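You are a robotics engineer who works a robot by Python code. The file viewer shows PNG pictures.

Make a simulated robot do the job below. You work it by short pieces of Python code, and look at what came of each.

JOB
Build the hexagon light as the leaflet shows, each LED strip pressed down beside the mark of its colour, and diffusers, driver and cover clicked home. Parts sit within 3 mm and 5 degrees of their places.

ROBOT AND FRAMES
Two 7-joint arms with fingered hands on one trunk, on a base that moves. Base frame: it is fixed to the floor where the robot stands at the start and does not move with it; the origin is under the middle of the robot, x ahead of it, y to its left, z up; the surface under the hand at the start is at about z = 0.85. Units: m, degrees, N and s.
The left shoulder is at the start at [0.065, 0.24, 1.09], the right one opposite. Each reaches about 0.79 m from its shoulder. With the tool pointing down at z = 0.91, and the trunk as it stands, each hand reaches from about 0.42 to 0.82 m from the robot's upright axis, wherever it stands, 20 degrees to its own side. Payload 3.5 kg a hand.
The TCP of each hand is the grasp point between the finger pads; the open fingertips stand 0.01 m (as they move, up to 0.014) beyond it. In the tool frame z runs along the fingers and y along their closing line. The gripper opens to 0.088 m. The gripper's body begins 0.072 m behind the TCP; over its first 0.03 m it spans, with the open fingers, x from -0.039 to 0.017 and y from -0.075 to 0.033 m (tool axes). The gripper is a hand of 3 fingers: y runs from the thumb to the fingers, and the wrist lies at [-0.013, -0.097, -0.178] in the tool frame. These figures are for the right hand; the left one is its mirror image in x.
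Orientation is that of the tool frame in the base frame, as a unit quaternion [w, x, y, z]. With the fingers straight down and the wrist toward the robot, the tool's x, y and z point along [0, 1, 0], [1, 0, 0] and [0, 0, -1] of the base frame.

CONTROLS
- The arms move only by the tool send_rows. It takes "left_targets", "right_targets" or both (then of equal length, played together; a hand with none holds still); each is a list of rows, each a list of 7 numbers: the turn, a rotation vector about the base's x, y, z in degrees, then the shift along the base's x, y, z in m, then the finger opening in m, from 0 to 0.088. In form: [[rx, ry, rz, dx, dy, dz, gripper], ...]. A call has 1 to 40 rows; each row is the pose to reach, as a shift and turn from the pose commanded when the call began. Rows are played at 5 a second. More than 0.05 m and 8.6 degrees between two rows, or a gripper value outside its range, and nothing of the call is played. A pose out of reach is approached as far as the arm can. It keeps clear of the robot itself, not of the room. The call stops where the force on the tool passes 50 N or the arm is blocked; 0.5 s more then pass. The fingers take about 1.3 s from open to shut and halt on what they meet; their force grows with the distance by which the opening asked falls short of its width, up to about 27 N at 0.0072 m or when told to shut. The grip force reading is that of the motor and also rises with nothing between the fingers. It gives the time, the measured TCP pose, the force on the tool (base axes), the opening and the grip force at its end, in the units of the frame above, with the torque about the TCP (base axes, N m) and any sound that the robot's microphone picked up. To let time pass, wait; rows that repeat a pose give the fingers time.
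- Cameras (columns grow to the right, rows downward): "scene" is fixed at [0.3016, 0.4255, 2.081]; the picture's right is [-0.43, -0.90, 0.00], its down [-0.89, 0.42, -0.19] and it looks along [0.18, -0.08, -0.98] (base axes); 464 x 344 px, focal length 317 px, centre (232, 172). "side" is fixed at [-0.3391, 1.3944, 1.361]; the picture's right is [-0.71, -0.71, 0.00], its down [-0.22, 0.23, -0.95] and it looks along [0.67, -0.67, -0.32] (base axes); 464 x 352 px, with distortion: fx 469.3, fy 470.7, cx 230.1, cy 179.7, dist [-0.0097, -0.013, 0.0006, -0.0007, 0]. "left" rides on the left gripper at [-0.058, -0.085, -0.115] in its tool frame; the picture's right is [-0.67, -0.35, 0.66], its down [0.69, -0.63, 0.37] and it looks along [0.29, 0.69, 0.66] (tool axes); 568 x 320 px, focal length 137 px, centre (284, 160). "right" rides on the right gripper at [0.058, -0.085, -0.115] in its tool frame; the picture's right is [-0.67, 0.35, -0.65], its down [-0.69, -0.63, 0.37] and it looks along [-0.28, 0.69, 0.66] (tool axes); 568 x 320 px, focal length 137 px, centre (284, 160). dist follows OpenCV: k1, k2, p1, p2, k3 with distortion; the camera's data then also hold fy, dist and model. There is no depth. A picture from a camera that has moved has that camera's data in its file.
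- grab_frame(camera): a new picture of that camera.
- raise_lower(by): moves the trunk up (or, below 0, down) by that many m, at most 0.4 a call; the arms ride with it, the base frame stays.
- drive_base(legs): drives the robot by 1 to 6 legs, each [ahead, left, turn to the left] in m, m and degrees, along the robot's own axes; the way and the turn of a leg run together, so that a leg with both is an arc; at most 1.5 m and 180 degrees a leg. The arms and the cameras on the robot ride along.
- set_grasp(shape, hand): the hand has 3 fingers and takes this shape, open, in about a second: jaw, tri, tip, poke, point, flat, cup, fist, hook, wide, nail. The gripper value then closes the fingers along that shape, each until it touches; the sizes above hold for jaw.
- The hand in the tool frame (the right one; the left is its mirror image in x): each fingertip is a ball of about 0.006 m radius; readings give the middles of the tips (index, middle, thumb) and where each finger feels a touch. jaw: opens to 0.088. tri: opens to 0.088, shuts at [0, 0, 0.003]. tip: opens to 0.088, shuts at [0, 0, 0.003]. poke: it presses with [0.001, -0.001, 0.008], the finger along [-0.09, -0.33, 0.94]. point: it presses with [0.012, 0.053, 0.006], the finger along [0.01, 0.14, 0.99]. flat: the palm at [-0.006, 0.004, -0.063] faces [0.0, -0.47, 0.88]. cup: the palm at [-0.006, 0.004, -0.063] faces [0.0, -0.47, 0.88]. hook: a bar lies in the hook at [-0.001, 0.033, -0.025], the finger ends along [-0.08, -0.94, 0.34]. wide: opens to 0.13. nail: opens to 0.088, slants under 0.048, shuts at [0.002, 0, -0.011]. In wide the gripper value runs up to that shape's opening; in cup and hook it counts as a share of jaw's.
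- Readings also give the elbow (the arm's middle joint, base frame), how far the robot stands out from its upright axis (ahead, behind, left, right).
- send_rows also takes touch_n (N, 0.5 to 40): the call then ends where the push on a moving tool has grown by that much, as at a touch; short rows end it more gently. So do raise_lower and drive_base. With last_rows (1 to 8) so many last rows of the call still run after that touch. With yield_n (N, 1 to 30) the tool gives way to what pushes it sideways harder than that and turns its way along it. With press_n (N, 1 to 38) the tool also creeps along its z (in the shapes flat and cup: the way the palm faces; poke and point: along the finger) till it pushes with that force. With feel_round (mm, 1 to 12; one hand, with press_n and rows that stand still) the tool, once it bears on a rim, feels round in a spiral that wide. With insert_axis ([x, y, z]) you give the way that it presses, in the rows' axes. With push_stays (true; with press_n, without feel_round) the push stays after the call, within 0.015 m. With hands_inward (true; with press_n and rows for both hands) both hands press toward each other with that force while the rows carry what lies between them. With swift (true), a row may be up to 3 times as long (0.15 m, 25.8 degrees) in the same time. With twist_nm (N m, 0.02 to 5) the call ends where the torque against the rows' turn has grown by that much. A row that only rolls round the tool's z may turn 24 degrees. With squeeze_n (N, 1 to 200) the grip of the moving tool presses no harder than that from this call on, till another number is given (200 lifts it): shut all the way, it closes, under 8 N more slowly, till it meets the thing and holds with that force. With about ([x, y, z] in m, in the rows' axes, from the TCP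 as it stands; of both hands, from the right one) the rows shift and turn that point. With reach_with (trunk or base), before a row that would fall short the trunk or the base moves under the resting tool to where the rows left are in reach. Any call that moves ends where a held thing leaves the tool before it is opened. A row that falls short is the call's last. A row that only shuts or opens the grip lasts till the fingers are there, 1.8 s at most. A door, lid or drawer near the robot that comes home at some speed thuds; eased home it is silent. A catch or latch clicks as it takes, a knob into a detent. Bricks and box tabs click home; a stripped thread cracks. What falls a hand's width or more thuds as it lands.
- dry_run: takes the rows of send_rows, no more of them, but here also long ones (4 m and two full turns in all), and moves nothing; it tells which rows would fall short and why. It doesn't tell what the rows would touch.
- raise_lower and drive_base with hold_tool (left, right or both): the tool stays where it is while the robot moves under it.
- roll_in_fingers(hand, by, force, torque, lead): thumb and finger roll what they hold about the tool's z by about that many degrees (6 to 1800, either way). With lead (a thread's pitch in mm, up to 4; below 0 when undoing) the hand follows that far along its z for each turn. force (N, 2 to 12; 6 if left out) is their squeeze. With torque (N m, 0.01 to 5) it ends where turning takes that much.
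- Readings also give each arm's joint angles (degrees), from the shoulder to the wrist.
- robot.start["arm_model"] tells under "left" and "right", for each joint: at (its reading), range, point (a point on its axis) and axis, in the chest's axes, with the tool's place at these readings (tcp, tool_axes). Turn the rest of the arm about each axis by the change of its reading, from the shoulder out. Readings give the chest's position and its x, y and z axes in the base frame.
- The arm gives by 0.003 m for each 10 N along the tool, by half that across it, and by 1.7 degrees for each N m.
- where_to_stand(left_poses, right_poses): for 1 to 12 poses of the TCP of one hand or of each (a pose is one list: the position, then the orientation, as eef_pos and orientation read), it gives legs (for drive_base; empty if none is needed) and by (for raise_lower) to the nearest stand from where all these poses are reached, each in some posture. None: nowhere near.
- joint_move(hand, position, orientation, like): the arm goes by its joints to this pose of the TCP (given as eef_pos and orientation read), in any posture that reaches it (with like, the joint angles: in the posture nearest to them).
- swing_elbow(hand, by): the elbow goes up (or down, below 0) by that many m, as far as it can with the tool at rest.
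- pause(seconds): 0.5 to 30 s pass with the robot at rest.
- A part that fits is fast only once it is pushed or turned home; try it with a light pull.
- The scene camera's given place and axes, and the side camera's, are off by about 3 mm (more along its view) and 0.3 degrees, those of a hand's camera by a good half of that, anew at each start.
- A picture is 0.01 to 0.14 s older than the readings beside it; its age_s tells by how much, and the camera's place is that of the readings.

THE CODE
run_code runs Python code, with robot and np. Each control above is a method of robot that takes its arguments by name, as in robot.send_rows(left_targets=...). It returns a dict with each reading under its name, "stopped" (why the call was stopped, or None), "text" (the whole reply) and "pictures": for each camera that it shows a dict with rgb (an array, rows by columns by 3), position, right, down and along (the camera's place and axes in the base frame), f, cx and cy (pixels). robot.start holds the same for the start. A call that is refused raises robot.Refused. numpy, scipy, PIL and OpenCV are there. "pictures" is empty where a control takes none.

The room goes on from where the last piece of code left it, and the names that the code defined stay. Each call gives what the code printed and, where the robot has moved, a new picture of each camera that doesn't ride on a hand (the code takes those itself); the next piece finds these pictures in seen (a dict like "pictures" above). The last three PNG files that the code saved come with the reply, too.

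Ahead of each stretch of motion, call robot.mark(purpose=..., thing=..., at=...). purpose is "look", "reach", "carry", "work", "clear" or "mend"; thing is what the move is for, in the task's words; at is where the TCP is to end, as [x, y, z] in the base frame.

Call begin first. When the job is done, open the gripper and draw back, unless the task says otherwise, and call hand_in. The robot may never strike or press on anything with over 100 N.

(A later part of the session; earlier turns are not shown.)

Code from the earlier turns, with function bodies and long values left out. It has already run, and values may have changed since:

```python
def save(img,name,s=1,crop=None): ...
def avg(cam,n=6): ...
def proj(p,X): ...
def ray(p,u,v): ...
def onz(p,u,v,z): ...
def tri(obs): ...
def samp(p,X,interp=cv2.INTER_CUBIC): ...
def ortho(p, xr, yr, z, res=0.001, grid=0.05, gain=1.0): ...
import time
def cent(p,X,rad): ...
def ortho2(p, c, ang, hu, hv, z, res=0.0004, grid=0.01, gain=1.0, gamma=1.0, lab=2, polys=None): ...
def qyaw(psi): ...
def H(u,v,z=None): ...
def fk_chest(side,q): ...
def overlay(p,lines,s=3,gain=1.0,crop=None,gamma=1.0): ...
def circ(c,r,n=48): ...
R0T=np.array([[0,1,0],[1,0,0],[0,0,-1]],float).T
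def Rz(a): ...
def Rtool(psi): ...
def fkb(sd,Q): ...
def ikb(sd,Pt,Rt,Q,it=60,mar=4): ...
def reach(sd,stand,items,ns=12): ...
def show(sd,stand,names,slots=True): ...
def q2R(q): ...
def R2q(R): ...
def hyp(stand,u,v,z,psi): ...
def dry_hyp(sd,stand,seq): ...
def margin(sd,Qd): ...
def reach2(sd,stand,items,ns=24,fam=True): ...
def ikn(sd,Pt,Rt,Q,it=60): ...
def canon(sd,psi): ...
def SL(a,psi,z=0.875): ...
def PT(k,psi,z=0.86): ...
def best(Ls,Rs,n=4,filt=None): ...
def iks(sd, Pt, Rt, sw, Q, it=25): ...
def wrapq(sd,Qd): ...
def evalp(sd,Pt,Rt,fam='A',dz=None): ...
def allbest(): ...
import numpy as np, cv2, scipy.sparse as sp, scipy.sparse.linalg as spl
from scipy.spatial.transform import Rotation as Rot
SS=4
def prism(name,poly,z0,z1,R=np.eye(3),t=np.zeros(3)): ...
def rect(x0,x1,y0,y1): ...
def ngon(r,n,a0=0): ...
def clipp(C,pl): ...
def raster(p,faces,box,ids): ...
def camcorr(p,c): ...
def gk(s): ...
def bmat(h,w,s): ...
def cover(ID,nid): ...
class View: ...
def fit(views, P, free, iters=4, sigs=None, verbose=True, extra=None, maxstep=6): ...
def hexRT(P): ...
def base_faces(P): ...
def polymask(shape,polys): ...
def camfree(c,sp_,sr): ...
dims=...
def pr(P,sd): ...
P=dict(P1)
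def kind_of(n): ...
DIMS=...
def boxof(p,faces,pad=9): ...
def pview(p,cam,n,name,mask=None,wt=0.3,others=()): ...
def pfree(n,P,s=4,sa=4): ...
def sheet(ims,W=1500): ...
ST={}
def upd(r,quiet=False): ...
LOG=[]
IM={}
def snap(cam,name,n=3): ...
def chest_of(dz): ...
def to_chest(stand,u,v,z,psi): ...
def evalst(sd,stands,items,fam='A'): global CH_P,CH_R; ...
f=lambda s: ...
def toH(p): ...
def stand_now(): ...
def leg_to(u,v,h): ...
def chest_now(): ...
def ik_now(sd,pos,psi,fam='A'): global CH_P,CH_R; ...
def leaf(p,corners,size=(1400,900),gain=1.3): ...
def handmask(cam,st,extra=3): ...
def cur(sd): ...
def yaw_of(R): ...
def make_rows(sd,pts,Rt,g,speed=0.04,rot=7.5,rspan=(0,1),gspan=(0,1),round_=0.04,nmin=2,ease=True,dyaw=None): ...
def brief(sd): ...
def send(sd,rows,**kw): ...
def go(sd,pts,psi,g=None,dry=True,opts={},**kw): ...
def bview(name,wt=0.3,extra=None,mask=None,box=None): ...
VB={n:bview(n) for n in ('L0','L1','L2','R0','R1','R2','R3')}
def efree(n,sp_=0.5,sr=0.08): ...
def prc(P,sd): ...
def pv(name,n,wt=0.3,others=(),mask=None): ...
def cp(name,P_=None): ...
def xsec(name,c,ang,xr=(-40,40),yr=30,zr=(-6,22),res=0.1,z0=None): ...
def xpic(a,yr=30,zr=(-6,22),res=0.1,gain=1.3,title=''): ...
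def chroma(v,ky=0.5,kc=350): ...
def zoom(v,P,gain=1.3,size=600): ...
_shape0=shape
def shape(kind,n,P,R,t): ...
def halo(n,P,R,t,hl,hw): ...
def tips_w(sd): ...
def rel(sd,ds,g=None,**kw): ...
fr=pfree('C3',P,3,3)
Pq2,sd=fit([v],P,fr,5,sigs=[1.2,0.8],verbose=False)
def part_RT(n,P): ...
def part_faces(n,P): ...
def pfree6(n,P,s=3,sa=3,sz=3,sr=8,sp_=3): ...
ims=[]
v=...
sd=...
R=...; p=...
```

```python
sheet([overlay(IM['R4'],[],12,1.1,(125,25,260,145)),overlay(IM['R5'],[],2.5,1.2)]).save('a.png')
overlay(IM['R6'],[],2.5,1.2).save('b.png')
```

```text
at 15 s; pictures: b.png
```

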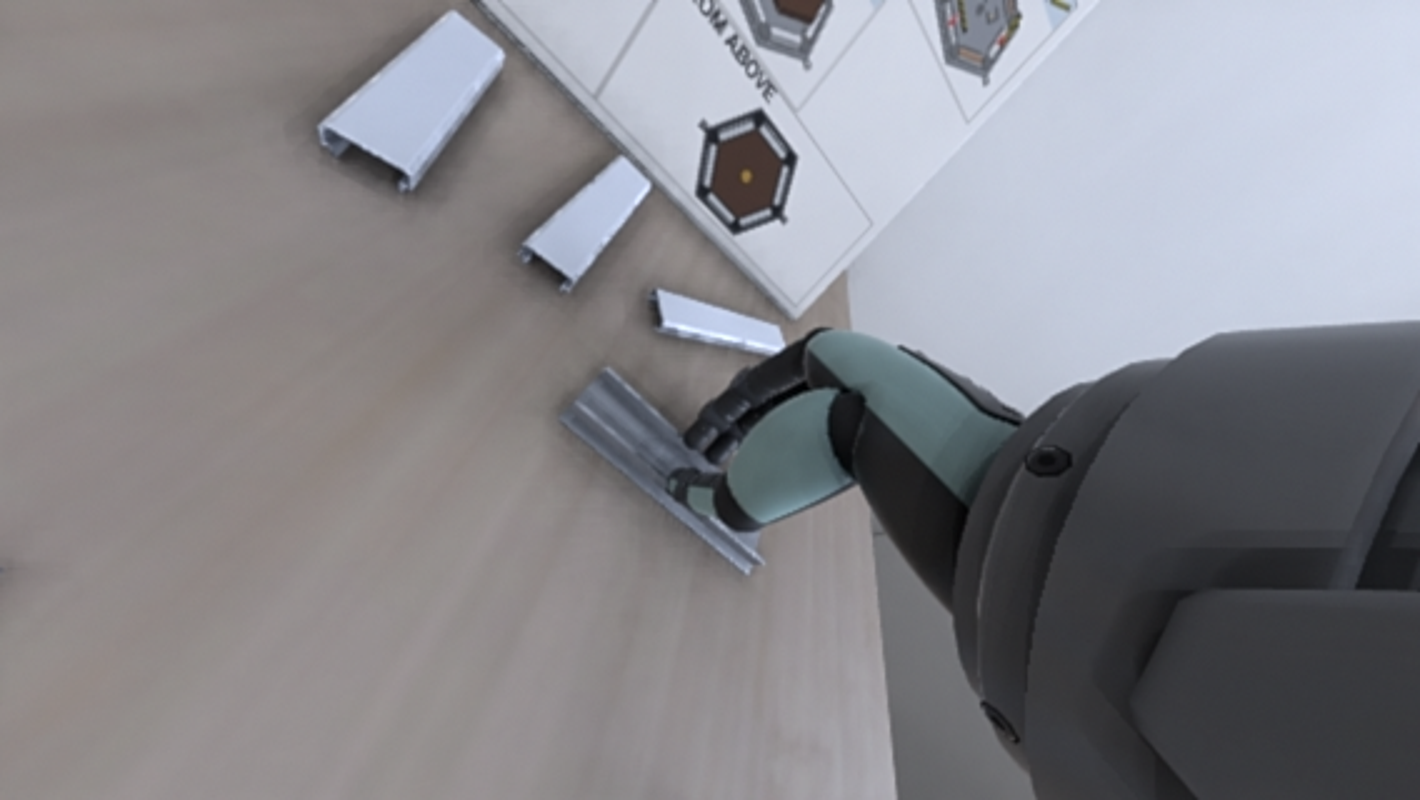

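```python
P.update(fl=57.,fw=12.,fh=13.,ft=2.,fs=7.,flw=9.7)
DIMS['D']=['fl','fw','fh','ft','fs','flw']
def shape(kind,n,P,R,t):
    if kind=='D':
        m=1e-3;A=lambda r:np.array(r)*m
        F=prism(n+'.b',A(rect(-P['fl'],P['fl'],-P['fw'],P['fw'])),(P['fh']-P['ft'])*m,P['fh']*m,R,t)
        for sg in (1,-1):
            F+=prism(n+'.w%d'%sg,A(rect(-P['fl'],P['fl'],sg*(P['flw']-1.5),sg*P['fw'])),P['fs']*m,(P['fh']-P['ft'])*m,R,t)
            F+=prism(n+'.l%d'%sg,A(rect(-P['fl'],P['fl'],sg*(P['flw']-1.5),sg*P['flw'])),0,P['fs']*m,R,t)
        return F
    return _shape0(kind,n,P,R,t)
VD=[chroma(pv(i,n),1.0,200) for i in ('R3','R4','R5','R6') for n in ('D1','D2','D3')]
fr={}
for n in ('D1','D2','D3'): fr.update(pfree(n,P))
Pq,sd=fit(VD[:9],P,fr,5,sigs=[1.6,1.6,1.2],verbose=False);prc(Pq,sd)
fr.update({k:(0.3,P[k],1.5) for k in DIMS['D']})
for i in ('R4','R5'): fr.update(efree(i))
fr.update(efree('R6',3,0.1))
Pq,sd=fit(VD,Pq,fr,7,sigs=[1.6,1.2,0.8],verbose=False);prc(Pq,sd)
for i in ('R3','R4','R5','R6'):
    st=IM[i]['st'];R=q2R(st['right_orientation']);print(i,np.round(R.T@(cp(i,Pq)['position']-st['right_eef_pos'])*1000,1))
sheet([zoom(v,Pq,1.0,500) for v in VD[3:]]).save('a.png')
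```

```text
D1_x=686.20(0.22)  D1_y=57.35(0.16)  D1_a=30.43(0.12)  D2_x=716.10(0.29)  D2_y=-12.04(0.15)  D2_a=15.52(0.19)  D3_x=740.35(0.30)  D3_y=-105.70(0.27)  D3_a=-41.55(0.30)
D1_x=686.32(0.35)  D1_y=59.33(0.28)  D1_a=30.60(0.09)  D2_x=717.07(0.41)  D2_y=-10.16(0.20)  D2_a=15.46(0.14)  D3_x=741.55(0.44)  D3_y=-105.12(0.30)  D3_a=-41.59(0.25)  fl=57.91(0.18)  fw=11.81(0.07)  fh=12.37(0.33)  ft=2.93(0.34)  fs=4.83(0.48)  flw=9.22(0.21)
R4e [-0.89 -0.69 -0.17  0.09 -0.11 -0.02] +- [0.33 0.31 0.34 0.06 0.07 0.07]
R5e [-0.46 -0.47 -1.52  0.07 -0.1   0.02] +- [0.3  0.3  0.33 0.06 0.07 0.06]
R6e [ 1.17  0.51 -0.    0.03 -0.03 -0.01] +- [0.42 0.37 0.44 0.08 0.09 0.08]
R3 [  58.9  -88.4 -115. ]
R4 [  60.4  -88.7 -115.6]
R5 [  59.7  -89.  -117. ]
R6 [  60.   -91.  -116.8]
at 15 s; pictures: a.png
```

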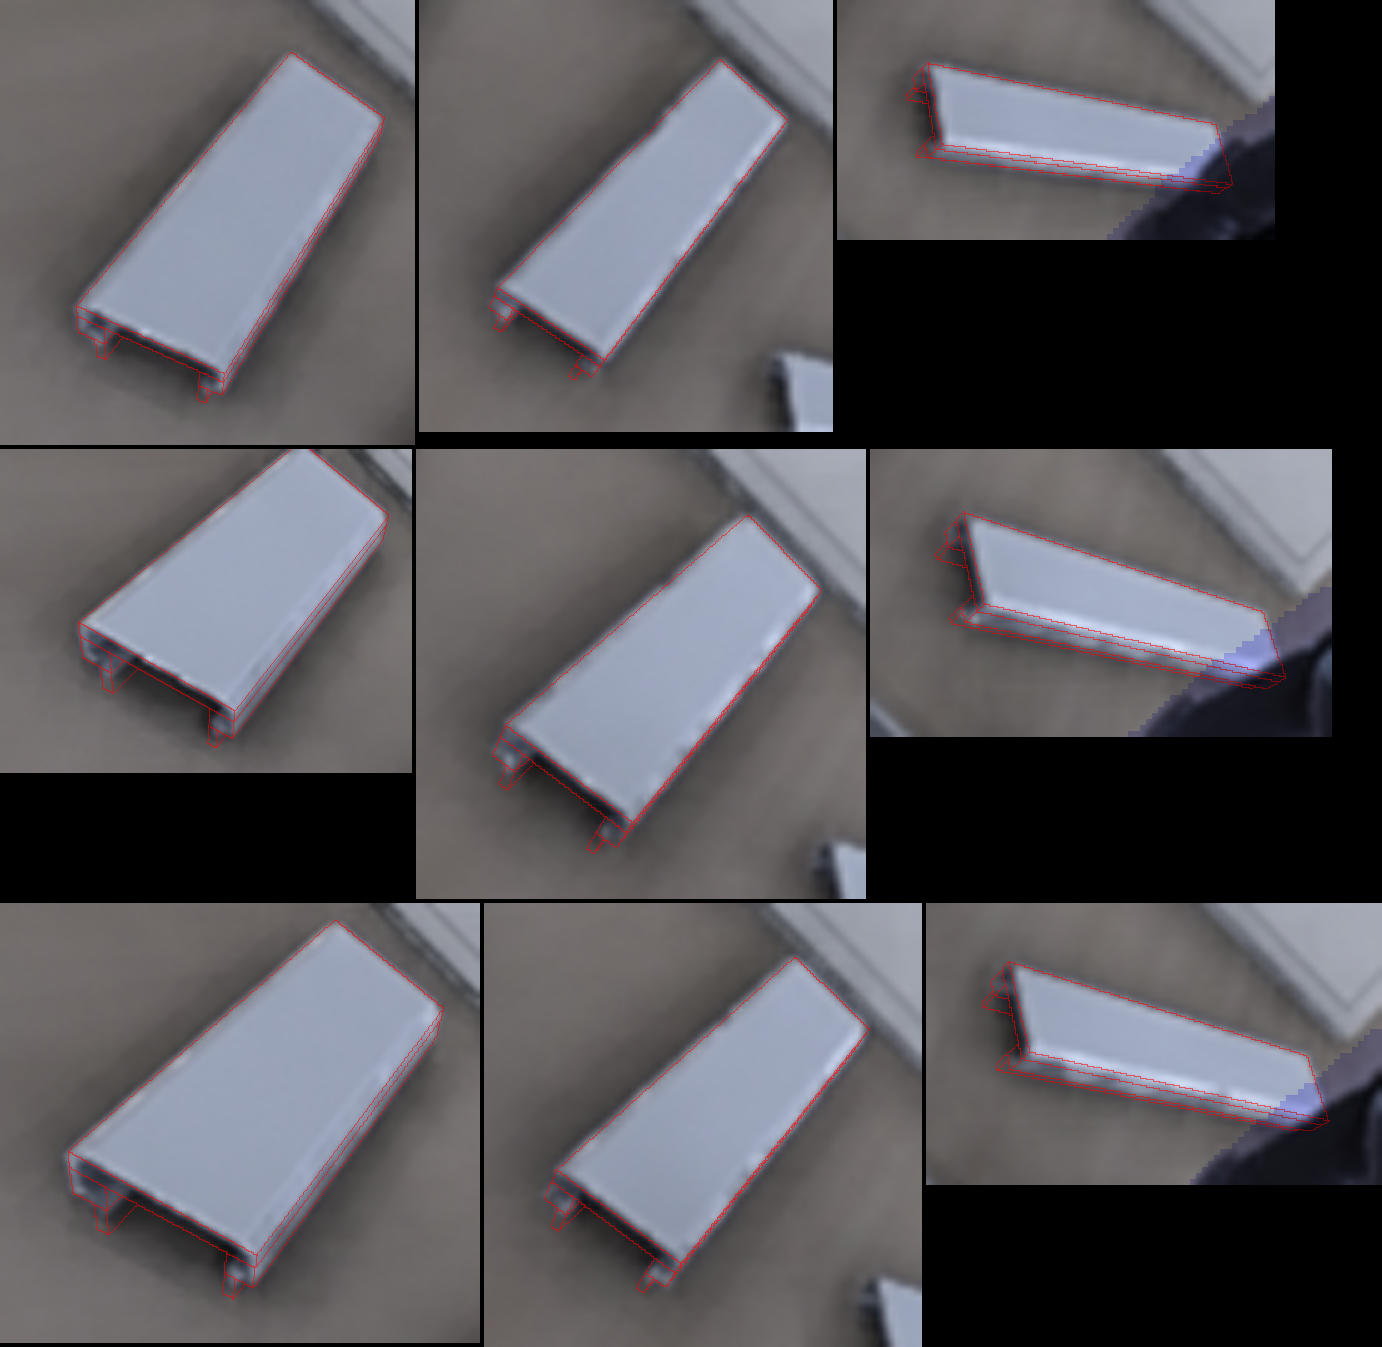

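```python
for n in ('D1','D2','D3'):
    for s in ('_x','_y','_a'): P[n+s]=Pq[n+s]
P.update(fl=57.25,fw=11.9,fh=12.0,ft=2.5,fs=4.0,flw=9.5)
def cam_in_tool(sd):
    Ms=[]
    for n,p in IM.items():
        if p['cam']==sd:
            R=q2R(p['st'][sd+'_orientation']); Ms.append(R.T@np.array([p['right'],p['down'],p['along']]).T)
    U,_,Vt=np.linalg.svd(np.mean(Ms,0)); M=U@Vt; sg=1 if sd=='right' else -1
    return dict(position=np.array([0.058*sg,-0.085,-0.115]),right=M[:,0],down=M[:,1],along=M[:,2],f=136.9,cx=284.,cy=160.)
CT0={sd:cam_in_tool(sd) for sd in ('left','right')}
print(CT0)
def ctool(sd,P_=None):
    P_=P if P_ is None else P_; c=sd[0].upper(); return camcorr(CT0[sd],np.array([P_[c+'c%d'%i] for i in range(6)]))
print(ctool('right')['position'],ctool('left')['position'])
def tipov(n,q,crop,s=12):
    p=IM[n]; q=dict(q); q['rgb']=p['rgb']; T=np.array(p['st'][p['cam']+'_fingertips']); ln=[([t],'lime') for t in T]
    for t in T:
        d=t-q['position']; e1=np.cross(d,q['down']);e1/=np.linalg.norm(e1);e2=np.cross(d,e1);e2/=np.linalg.norm(e2)
        ln.append(([t+0.006*(np.cos(a)*e1+np.sin(a)*e2) for a in np.linspace(0,6.29,30)],'lime'))
    return overlay(q,ln,s,2.0,crop)
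ims=[]
for q in (CT0['right'],ctool('right')):
    ims+=[tipov('R2',q,(276,138,312,174)),tipov('R4',q,(270,152,306,188)),tipov('R6',q,(262,166,298,202))]
for q in (CT0['left'],ctool('left')):
    ims+=[tipov('L2',q,(256,138,292,174))]
sheet(ims,1350).save('a.png')
```

```text
{'left': {'position': array([-0.058, -0.085, -0.115]), 'right': array([-0.6703925 , -0.34930325,  0.65464581]), 'down': array([ 0.68527838, -0.62979711,  0.36571731]), 'along': array([0.28454779, 0.69378876, 0.66158122]), 'f': 136.9, 'cx': 284.0, 'cy': 160.0}, 'right': {'position': array([ 0.058, -0.085, -0.115]), 'right': array([-0.6702526 ,  0.34805192, -0.65545504]), 'down': array([-0.68519876, -0.62948247,  0.36640754]), 'along': array([-0.28506861,  0.69470259,  0.66039701]), 'f': 136.9, 'cx': 284.0, 'cy': 160.0}}
[ 0.0583652  -0.08697096 -0.11546294] [-0.05745545 -0.0849171  -0.11489402]
at 15 s; pictures: a.png
```

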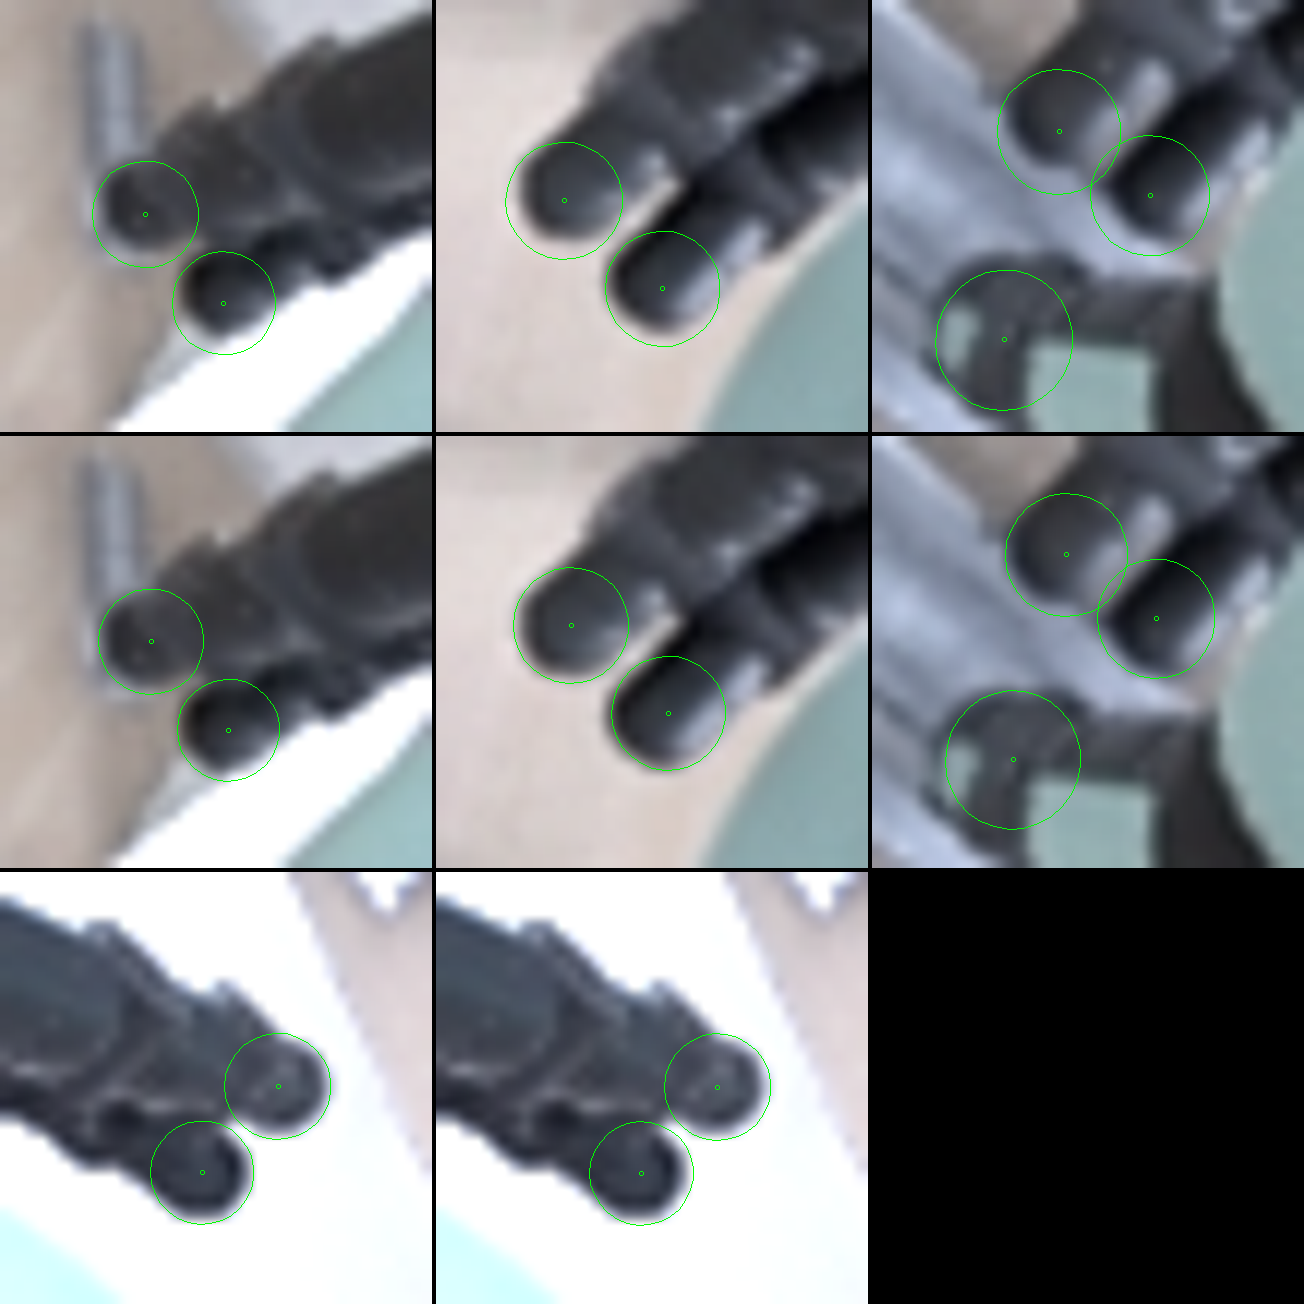

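```python
def toolpose(name,P_=None):
    q=cp(name,P_); c=ctool(IM[name]['cam'],P_)
    Mw=np.array([q['right'],q['down'],q['along']]).T; Mc=np.array([c['right'],c['down'],c['along']]).T
    R=Mw@Mc.T; return q['position']-R@c['position'],R
for i in ('R4','R5','R6'):
    for k in range(6): P[i+'e%d'%k]=Pq[i+'e%d'%k]
for nm in ('R4','R5','R6'):
    v=chroma(pv(nm,'C3')); fr=pfree('C3',P,3,3); fr['C3_z']=(0.4,0,1.5)
    Pz,sd=fit([v],P,fr,6,sigs=[1.2,1.2,0.8],verbose=False);prc(Pz,sd)
    t,R=toolpose(nm); Rp,tp=part_RT('C3',Pz); print(nm,'tool',np.round(t*1000,1),'read',IM[nm]['st']['right_eef_pos'],'part in tool',np.round(R.T@(tp-t)*1000,1))
```

```text
C3_x=641.41(0.40)  C3_y=-130.88(0.22)  C3_a=93.36(0.25)  C3_z=-0.43(0.69)
R4 tool [ 637.  -127.   907.3] read [0.6388, -0.1293, 0.9073] part in tool [-4.   4.1 55.9]
C3_x=641.83(0.33)  C3_y=-130.51(0.17)  C3_a=93.20(0.24)  C3_z=-0.61(0.47)
R5 tool [ 641.  -129.3  862.7] read [0.6429, -0.1307, 0.8612] part in tool [-1.4  0.7 11.4]
C3_x=637.82(0.31)  C3_y=-131.00(0.17)  C3_a=93.26(0.24)  C3_z=0.25(0.40)
R6 tool [ 640.3 -128.9  867.7] read [0.6442, -0.1303, 0.8662] part in tool [-2.  -2.6 15.5]
at 15 s; pictures: none, as the robot has not moved
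```

```python
robot.mark(purpose='mend',thing='channel',at=[0.638,-0.131,0.862])
Rt=Rtool(3.2); d=Rt@np.array([-0.001,-0.0018,0])
r=rel('right',[d*0.5+[0,0,0.001],d+[0,0,0.001],d+[0,0,0.0005],d],g=[0.024,0.030,0.030,0.030])
snap('right','R7')
def measure(nm,n,init=None,show=True,zfree=1.0,s=3,ky=0.5,kc=350):
    v=chroma(pv(nm,n),ky,kc); Pi=P if init is None else init; fr=pfree(n,Pi,s,3); fr[n+'_z']=(0.4,0,zfree)
    Pz,sd=fit([v],Pi,fr,6,sigs=[1.6,1.2,0.8],verbose=False);prc(Pz,sd)
    t,R=toolpose(nm); Rp,tp=part_RT(n,Pz); e=R.T@(tp-t); dy=(Pz[n+'_a']-90-yaw_of(R)+90)%180-90
    print(nm,'tool',np.round(t*1000,1),'part in tool',np.round(e*1000,1),'dyaw %.2f'%dy,'rms %.1f'%v.rms)
    if show: zoom(v,Pz).save('a.png')
    return Pz,e,dy
Pz,e,dy=measure('R7','C3',Pz)
print(ST['right_fingertips'])
```

```text
right t=16.6 pos [ 640.7 -132.3  862.9] yaw 3.24 tilt [ 0.57 -0.23] F [-0.5, -0.3, -0.5] w 0.0314 gf 0.1 q [16, 65, -15, 91, 63, -64, 54] elb [ 0.29 -0.28  1.07]
    {"right joints allow a turn about the tool's z of": [130.0, -100.0]}
C3_x=638.50(0.30)  C3_y=-129.48(0.16)  C3_a=93.53(0.23)  C3_z=-1.02(0.44)
R7 tool [ 639.3 -129.6  863.8] part in tool [ 0.  -0.8 12.9] dyaw 0.42 rms 2.0
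[[0.0052, 0.0212, 0.0031], [-0.0083, 0.0208, 0.0036], [0.0003, -0.0227, 0.0022]]
at 17 s; pictures: scene, side, a.png
```

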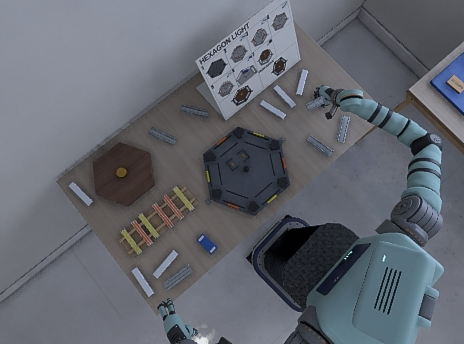

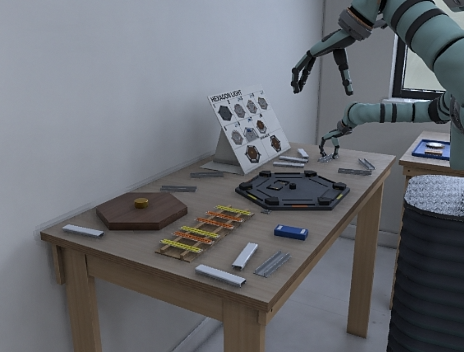

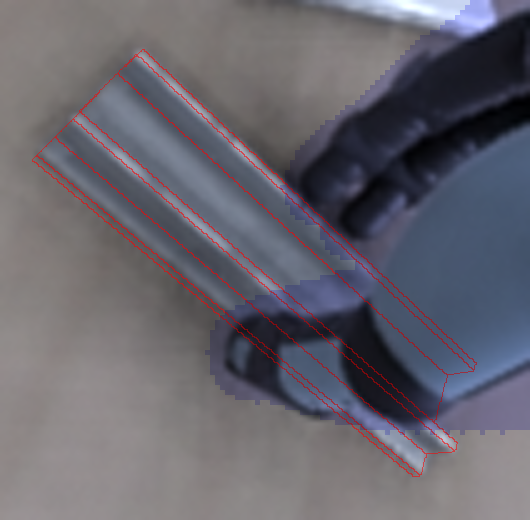

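```python
r=rel('right',[[0,0,-0.0005],[0,0,-0.002],[0,0,-0.003],[0,0,-0.003],[0,0,-0.003]],g=[0.026,0.026,0.026,0.0,0.0],squeeze_n=10)
print(ST['right_fingertips'])
snap('right','R8')
Pz,e,dy=measure('R8','C3',Pz)
```

```text
right t=19.4 pos [ 641.9 -131.5  860.7] yaw 3.24 tilt [ 0.5  -0.31] F [-1.1, 1.8, 2.6] w 0.0204 gf 10.0 q [16, 65, -15, 90, 62, -64, 53] elb [ 0.29 -0.28  1.07]
    {'left_mean force': [-0.04, -0.13, -0.13], 'right_mean force': [0.17, 0.23, 1.32], 'right_touch': [[0.0061, 0.0122, 0.0056], [-0.0094, 0.0154, 0.0097], [-0.0001, -0.014, 0.0032]], "right joints allow a turn about the tool's z of": [130.0, -100.0]}
[[0.0055, 0.0145, 0.003], [-0.0092, 0.0162, 0.0036], [-0.0003, -0.0178, 0.0019]]
C3_x=636.26(0.30)  C3_y=-131.13(0.16)  C3_a=92.44(0.22)  C3_z=-0.67(0.42)
R8 tool [ 639.4 -130.6  861.3] part in tool [-0.5 -3.2 10.1] dyaw -0.62 rms 2.2
at 19 s; pictures: scene, side, a.png
```

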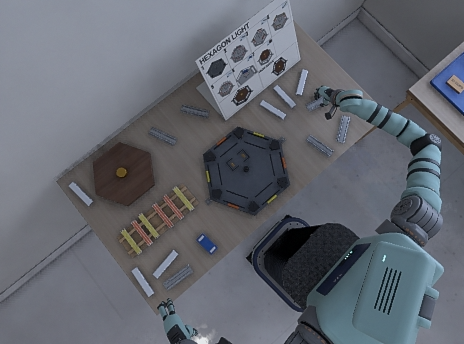

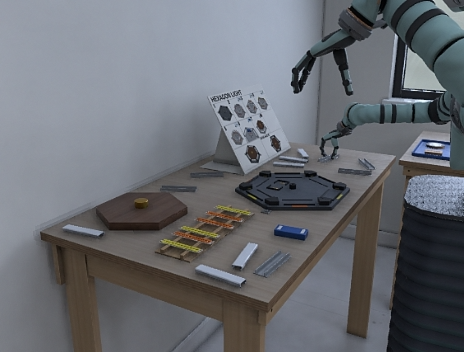

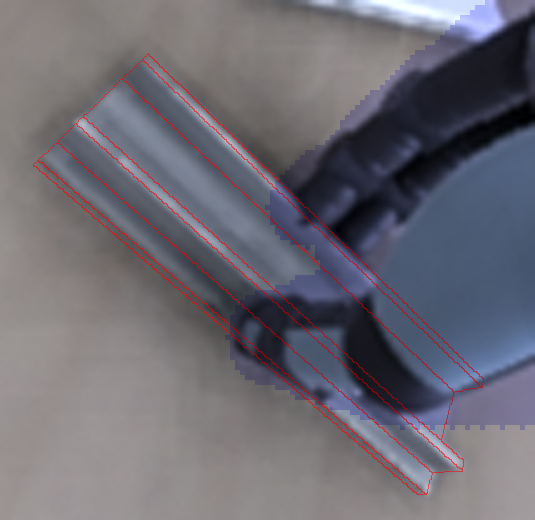

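```python
robot.mark(purpose='carry',thing='channel',at=[float(x) for x in H(0.1245,0,0.875)])
r=rel('right',[[0,0,0.004],[0,0,0.012],[0,0,0.024],[0,0,0.034]])
print(ST['right_fingertips'])
snap('right','R9')
def held_RT(P):
    # part pose in tool frame
    R=R0T.T@Rz(90+P['h_a'])@Rot.from_euler('xy',[P['h_r'],P['h_p']],degrees=True).as_matrix()
    return R,np.array([P['h_x'],P['h_y'],P['h_z']])*1e-3
def held_view(nm,kind,ky=0.5,kc=350,mask=None):
    p=IM[nm];sd=p['cam'];q=ctool(sd);q['rgb']=p['rgb']
    b=lambda P:shape(kind,'h',P,*held_RT(P))
    m=handmask(sd,p['st'],2)
    if mask is not None: m=m|mask
    v=View(q,'T',b,boxof(q,b(P),12),m,name='T',wt=0.3,tile=30); return chroma(v,ky,kc)
def held(nm,kind,init,sig=(2,2,1.5,3,6,2),show='a.png',**kw):
    for k,x in zip('xyzarp',init): P['h_'+k]=x
    v=held_view(nm,kind,**kw)
    fr={'h_'+k:(st,x,s) for k,x,s,st in zip('xyzarp',init,sig,(0.4,0.4,0.4,0.5,1.5,0.6))}
    Ph,sd=fit([v],P,fr,7,sigs=[1.6,1.2,0.8],verbose=False);prc(Ph,sd);print('rms %.1f'%v.rms)
    P.update({k:Ph[k] for k in fr})
    if show: zoom(v,Ph,size=750).save(show)
    return v
v=held('R9','C',(-0.5,-3.2,10.1,-0.6,0,0))
```

```text
right t=20.6 pos [ 641.5 -132.6  894.2] yaw 3.24 tilt [ 0.57 -0.23] F [0.5, -0.2, 0.2] w 0.0197 gf 10.2 q [17, 68, -13, 93, 67, -68, 55] elb [ 0.29 -0.29  1.09]
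    {'right_touch': [[0.0047, 0.0119, 0.0036], [-0.0084, 0.0109, 0.0029], [-0.0001, -0.013, 0.0028]], "right joints allow a turn about the tool's z of": [90.0, -110.0]}
[[0.0055, 0.0145, 0.003], [-0.0084, 0.0148, 0.0031], [-0.0007, -0.0166, 0.0025]]
h_x=-0.99(0.18)  h_y=-1.89(0.56)  h_z=11.43(0.67)  h_a=-0.95(0.51)  h_r=1.04(1.95)  h_p=1.76(0.80)
rms 2.2
at 21 s; pictures: scene, side, a.png
```

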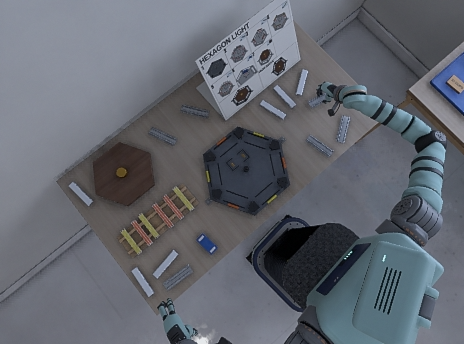

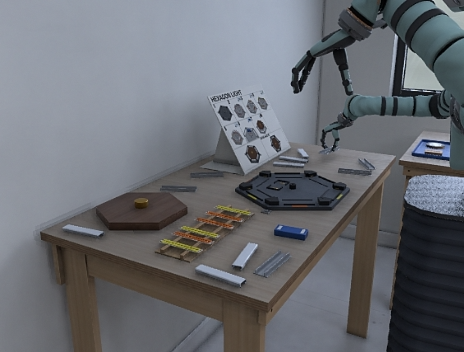

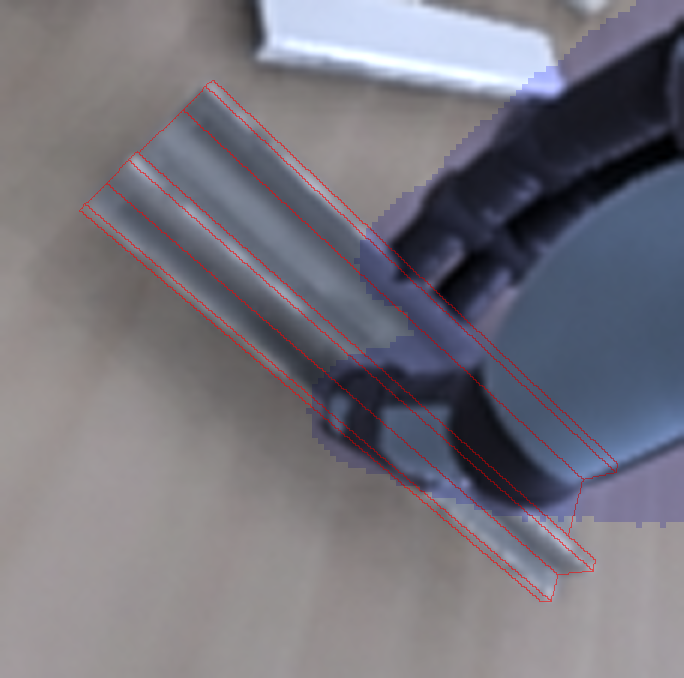

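```python
def touch_y(sd):
    t=ST.get(sd+'_touch'); T=np.array(ST[sd+'_fingertips'])
    return 1000*((T[0,1]+T[1,1])/2+T[2,1])/2
v=held('R9','C',(-0.8,touch_y('right'),12,-0.6,0,0),sig=(2,0.3,1.5,3,3,0.5),show=None)
RS=124.35
def slot_pose(k,P_=None):
    P_=P if P_ is None else P_; a=P_['ha']+k
    return np.array([P_['hx']+RS*np.cos(np.radians(a)),P_['hy']+RS*np.sin(np.radians(a)),P_['zp']])*1e-3,a
def tool_for(pos,psi_part):
    # tool pose that puts the held part's origin at pos with its cross axis along psi_part
    psi=psi_part-P['h_a']; return np.array(pos)-Rtool(psi)@held_RT(P)[1],psi
sp_,a=slot_pose(0); t,psi=tool_for(sp_+[0,0,0.018],a)
print(t,psi)
p,_=cur('right')
r=go('right',[p+(t-p)*0.25+[0,0,0.03],t+[0,0,0.03],t],psi,rspan=(0,0.8))
snap('right','R10')
overlay(IM['R10'],[],2.5,1.4).save('a.png')
```

```text
h_x=-1.07(0.19)  h_y=-1.17(0.25)  h_z=12.10(0.56)  h_a=-0.44(0.36)  h_r=0.20(1.64)  h_p=0.70(0.41)
rms 2.4
[0.62792356 0.30144107 0.89553664] 15.46470791526577
right t=24.6 pos [627.7 300.9 895.9] yaw 15.21 tilt [-0.04  0.32] F [-0.4, 0.5, 0.1] w 0.0199 gf 9.2 q [61, 19, -42, 66, 48, -88, 77] elb [0.39 0.01 1.05]
    {'right_touch': [[0.0047, 0.0112, 0.0028], [-0.0093, 0.0106, 0.0028], [-0.0005, -0.0126, 0.0022]], "right joints allow a turn about the tool's z of": [50.0, -80.0]}
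at 25 s; pictures: scene, side, a.png
```

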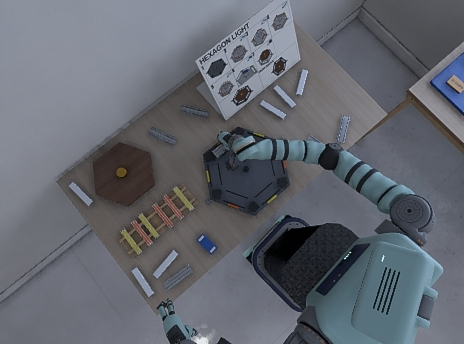

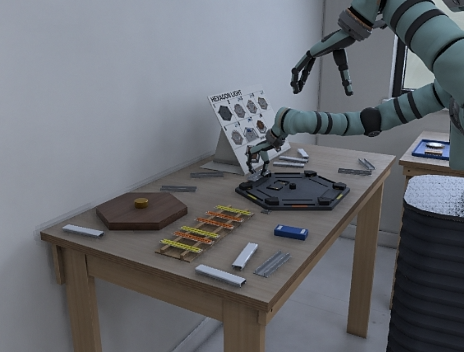

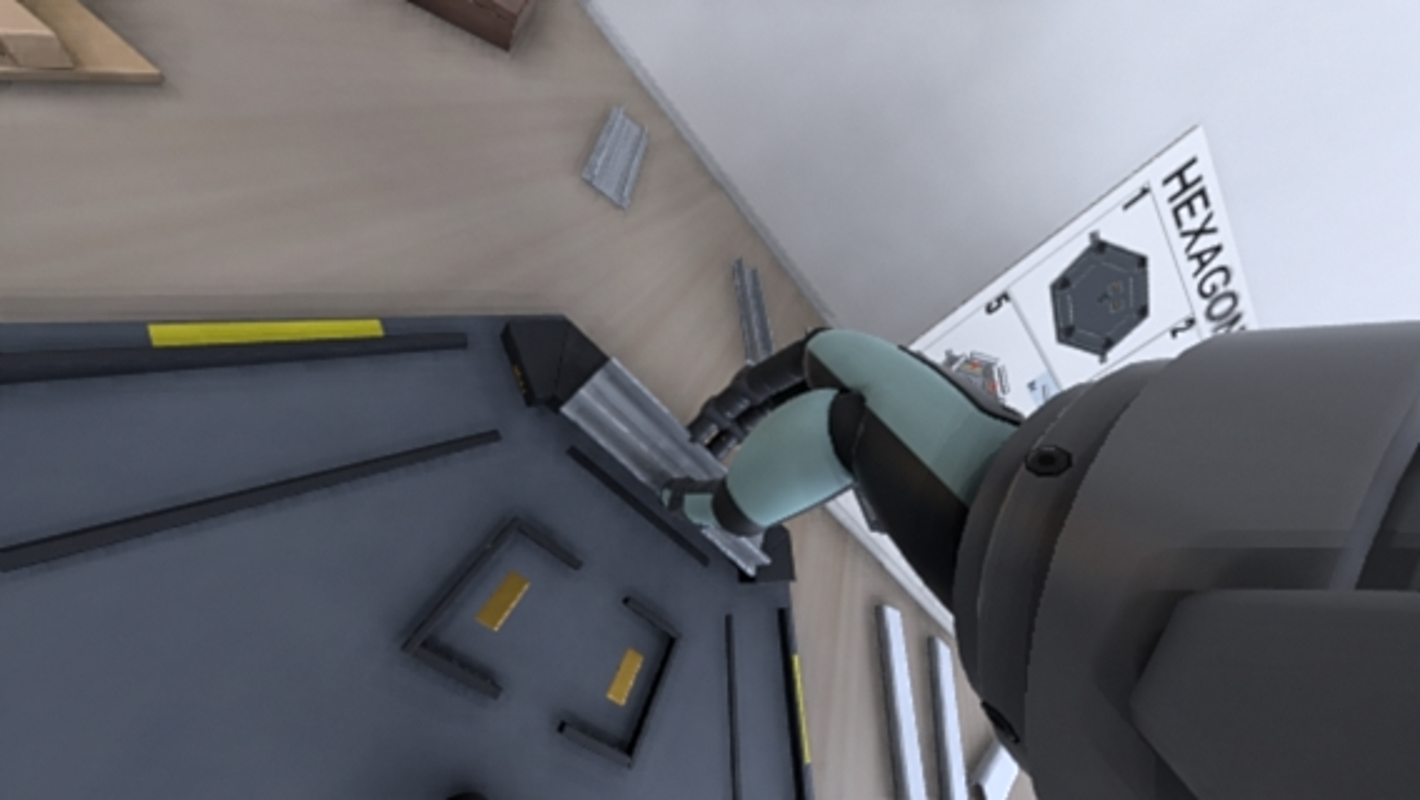

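```python
def held_mask(nm,kind,grow=3):
    p=IM[nm];q=ctool(p['cam']); ID=raster(q,shape(kind,'h',P,*held_RT(P)),(0,0,568,320),{})[::SS,::SS]>0
    return cv2.dilate(ID.astype(np.uint8),np.ones((2*grow+1,2*grow+1)))>0
vh=held('R10','C',(P['h_x'],touch_y('right'),P['h_z'],P['h_a'],0,0),sig=(2,0.3,1.5,3,3,0.5),show='b.png',ky=1.0,kc=150)
VB['R10']=bview('R10',mask=held_mask('R10','C'))
Pb,sd=fit([VB['R10']],P,efree('R10',1.5,0.15),4,sigs=[1.6,1.2,0.8],verbose=False);prc(Pb,sd)
fr={k:(0.3,P[k],1.0) for k in dims}
use=['R10','R3','R0','L0','L2']
for n in use: fr.update(efree(n,1.0,0.1))
t=time.time();Pb,sd=fit([VB[n] for n in use],Pb,fr,4,sigs=[0.8],verbose=False);prc(Pb,sd);print(time.time()-t)
VB['R10'].pic(Pb,4,2.0).save('a.png')
```

```text
h_x=-0.70(0.30)  h_y=-1.36(0.26)  h_z=12.76(0.52)  h_a=-0.94(0.37)  h_r=-2.21(1.32)  h_p=0.47(0.44)
rms 3.1

R10e [ 1.18  1.75 -0.78  0.07  0.04  0.16] +- [0.14 0.13 0.1  0.04 0.05 0.03]
ap=156.90(0.09)  ri=104.08(0.07)  ro=144.53(0.09)  rwi=5.13(0.13)  rwo=5.08(0.12)  rl=45.13(0.14)  rhi=1.35(0.15)  rho=4.19(0.17)  mr=152.05(0.09)  mw=3.74(0.05)  ml=22.24(0.08)  bt=57.81(0.09)  br0=112.37(0.17)  br1=146.42(0.14)  bh=12.93(0.15)  du=49.58(0.11)  dw=18.36(0.09)  dl=40.15(0.10)  dh=6.13(0.25)  dg=12.40(0.22)  cr=11.18(0.22)  chh=14.57(0.54)
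R10e [ 1.44  1.5  -0.66  0.04 -0.03  0.1 ] +- [0.15 0.13 0.13 0.04 0.05 0.03]
R3e [-0.68 -0.39  0.38  0.05  0.03  0.1 ] +- [0.42 0.37 0.37 0.05 0.05 0.06]
R0e [ 0.71  0.03 -0.19 -0.02 -0.   -0.  ] +- [0.29 0.29 0.26 0.03 0.03 0.04]
L0e [ 0.11 -0.74 -0.28  0.01 -0.08 -0.06] +- [0.43 0.4  0.37 0.05 0.05 0.05]
L2e [-0.36  0.78  0.98  0.09  0.02 -0.03] +- [0.49 0.36 0.33 0.04 0.04 0.04]
44.36856126785278
at 25 s; pictures: b.png, a.png
```

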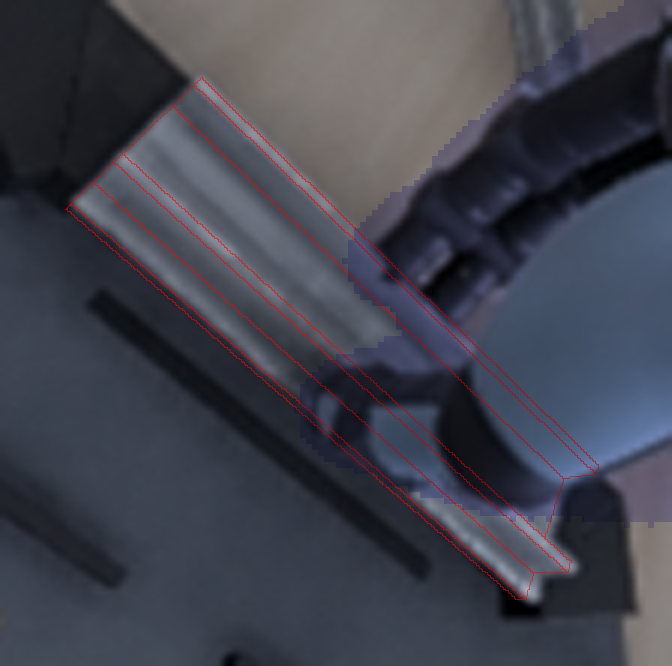

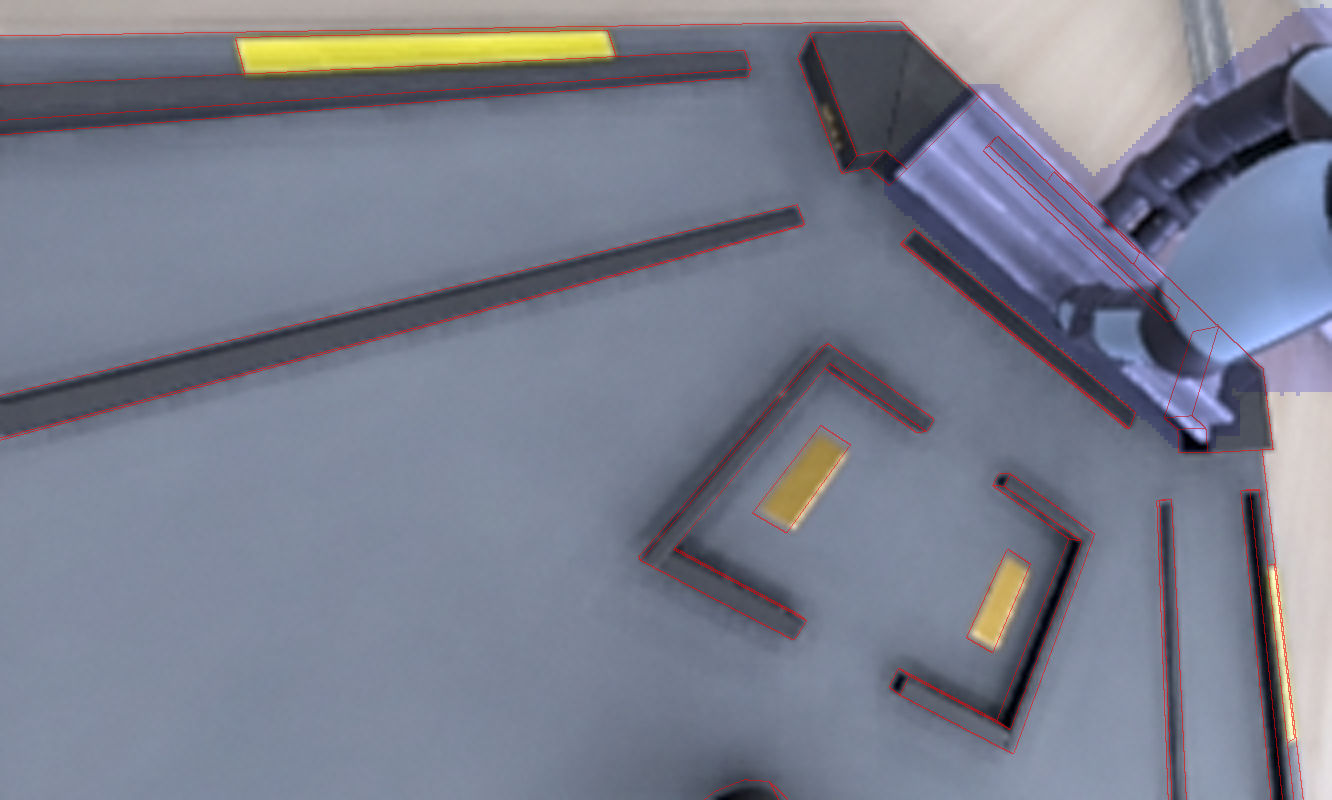

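```python
P.update({k:Pb[k] for k in fr}); RS=(P['ri']+P['rwi']/2+P['ro']-P['rwo']/2)/2; print(RS)
P.update(h_x=-0.9,h_y=-1.2,h_z=12.4,h_a=-0.7,h_r=0,h_p=0.3)
def offset(nm,k,target=None):
    t,R=toolpose(nm); Rh,th=held_RT(P); pp=t+R@th; Rp=R@Rh
    sp_,a=slot_pose(k) if target is None else target
    e=sp_-pp; ang=np.degrees(np.arctan2(Rp[1,0],Rp[0,0])); da=(a+90-ang+90)%180-90
    lev=Rot.from_rotvec(np.cross(Rp[:,2],[0,0,1])).as_rotvec()
    print('slot-part (radial,tangential,z) mm',np.round(Rz(a).T@e*1000,2),'dyaw %.2f'%da,'level',np.round(np.degrees(Rz(a).T@lev),2))
    return e,da,np.degrees(lev)
e,da,lev=offset('R10',0)
def rel2(sd,items,**kw):
    return send(sd,[[*map(float,r_),*map(float,d),float(g)] for r_,d,g in items],**kw)
robot.mark(purpose='carry',thing='channel',at=[float(x) for x in H(0.1243,0,0.877)])
rv=np.array([lev[0]*0.5,lev[1]*0.5,da]); exy=np.array([e[0],e[1],0])
zs=[0,0.0005,0.002,0.0035,0.005,0.0065,0.008,0.010,0.012,0.0135,0.015,0.016,0.017,0.018,0.019,0.020,0.021,0.022]
r=rel2('right',[(rv,exy+[0,0,-z],0.0) for z in zs],touch_n=2.0)
snap('right','R11')
```

```text
124.31441630905665
slot-part (radial,tangential,z) mm [  2.42  -1.12 -18.81] dyaw 0.51 level [ 0.22 -0.35  0.  ]
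right t=28.5 pos [629.7 300.7 874.2] yaw 15.69 tilt [-0.2  0.3] F [0.2, 0.0, 1.0] w 0.0201 gf 10.4 q [61, 18, -43, 63, 46, -83, 75] elb [0.39 0.01 1.05]
    {'right_touch': [[0.0049, 0.0107, 0.0033], [-0.0083, 0.0122, 0.0042], [0.0002, -0.0125, 0.0027]], "right joints allow a turn about the tool's z of": [50.0, -70.0]}
at 29 s; pictures: scene, side
```

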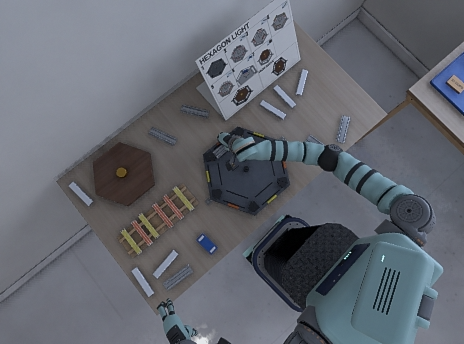

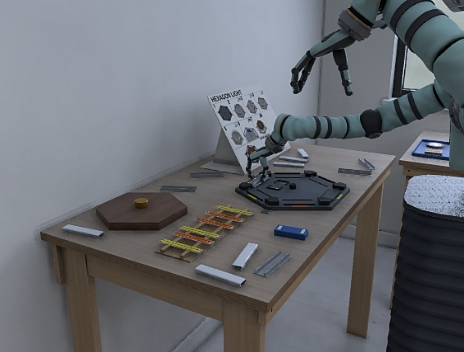

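```python
def locate(nm,kind=None,extra=None,prev=None,mask=None):
    m=held_mask(nm,kind) if kind else None
    if mask is not None: m=mask if m is None else m|mask
    v=bview(nm,mask=m,extra=extra); VB[nm]=v
    if prev:
        for i in range(6): P[nm+'e%d'%i]=P[prev+'e%d'%i]
    fr=efree(nm,1.5,0.15); Pb,sd=fit([v],P,fr,4,sigs=[1.6,1.2,0.8],verbose=False); P.update({k:Pb[k] for k in fr})
    print(nm,'cam err',np.round([P[nm+'e%d'%i] for i in range(6)],2),'rms %.1f'%v.rms,'tool',np.round(toolpose(nm)[0]*1000,1))
    return v
locate('R11','C',prev='R10')
vh=held('R11','C',(P['h_x'],touch_y('right'),P['h_z'],P['h_a'],0,0),sig=(2,0.4,2.5,3,5,3),show='b.png',ky=1.0,kc=150)
e,da,lev=offset('R11',0)
overlay(IM['R11'],[],9,1.9,(195,115,335,250)).save('a.png')
```

```text
R11 cam err [ 2.33  0.84 -0.43  0.11 -0.02  0.12] rms 2.4 tool [628.  300.5 876.2]
h_x=-0.83(0.32)  h_y=-1.36(0.34)  h_z=12.64(0.50)  h_a=-0.49(0.62)  h_r=-1.79(1.29)  h_p=1.27(0.92)
rms 3.2
slot-part (radial,tangential,z) mm [0.42 0.65 1.87] dyaw -0.12 level [1.31 1.5  0.  ]
at 29 s; pictures: b.png, a.png
```

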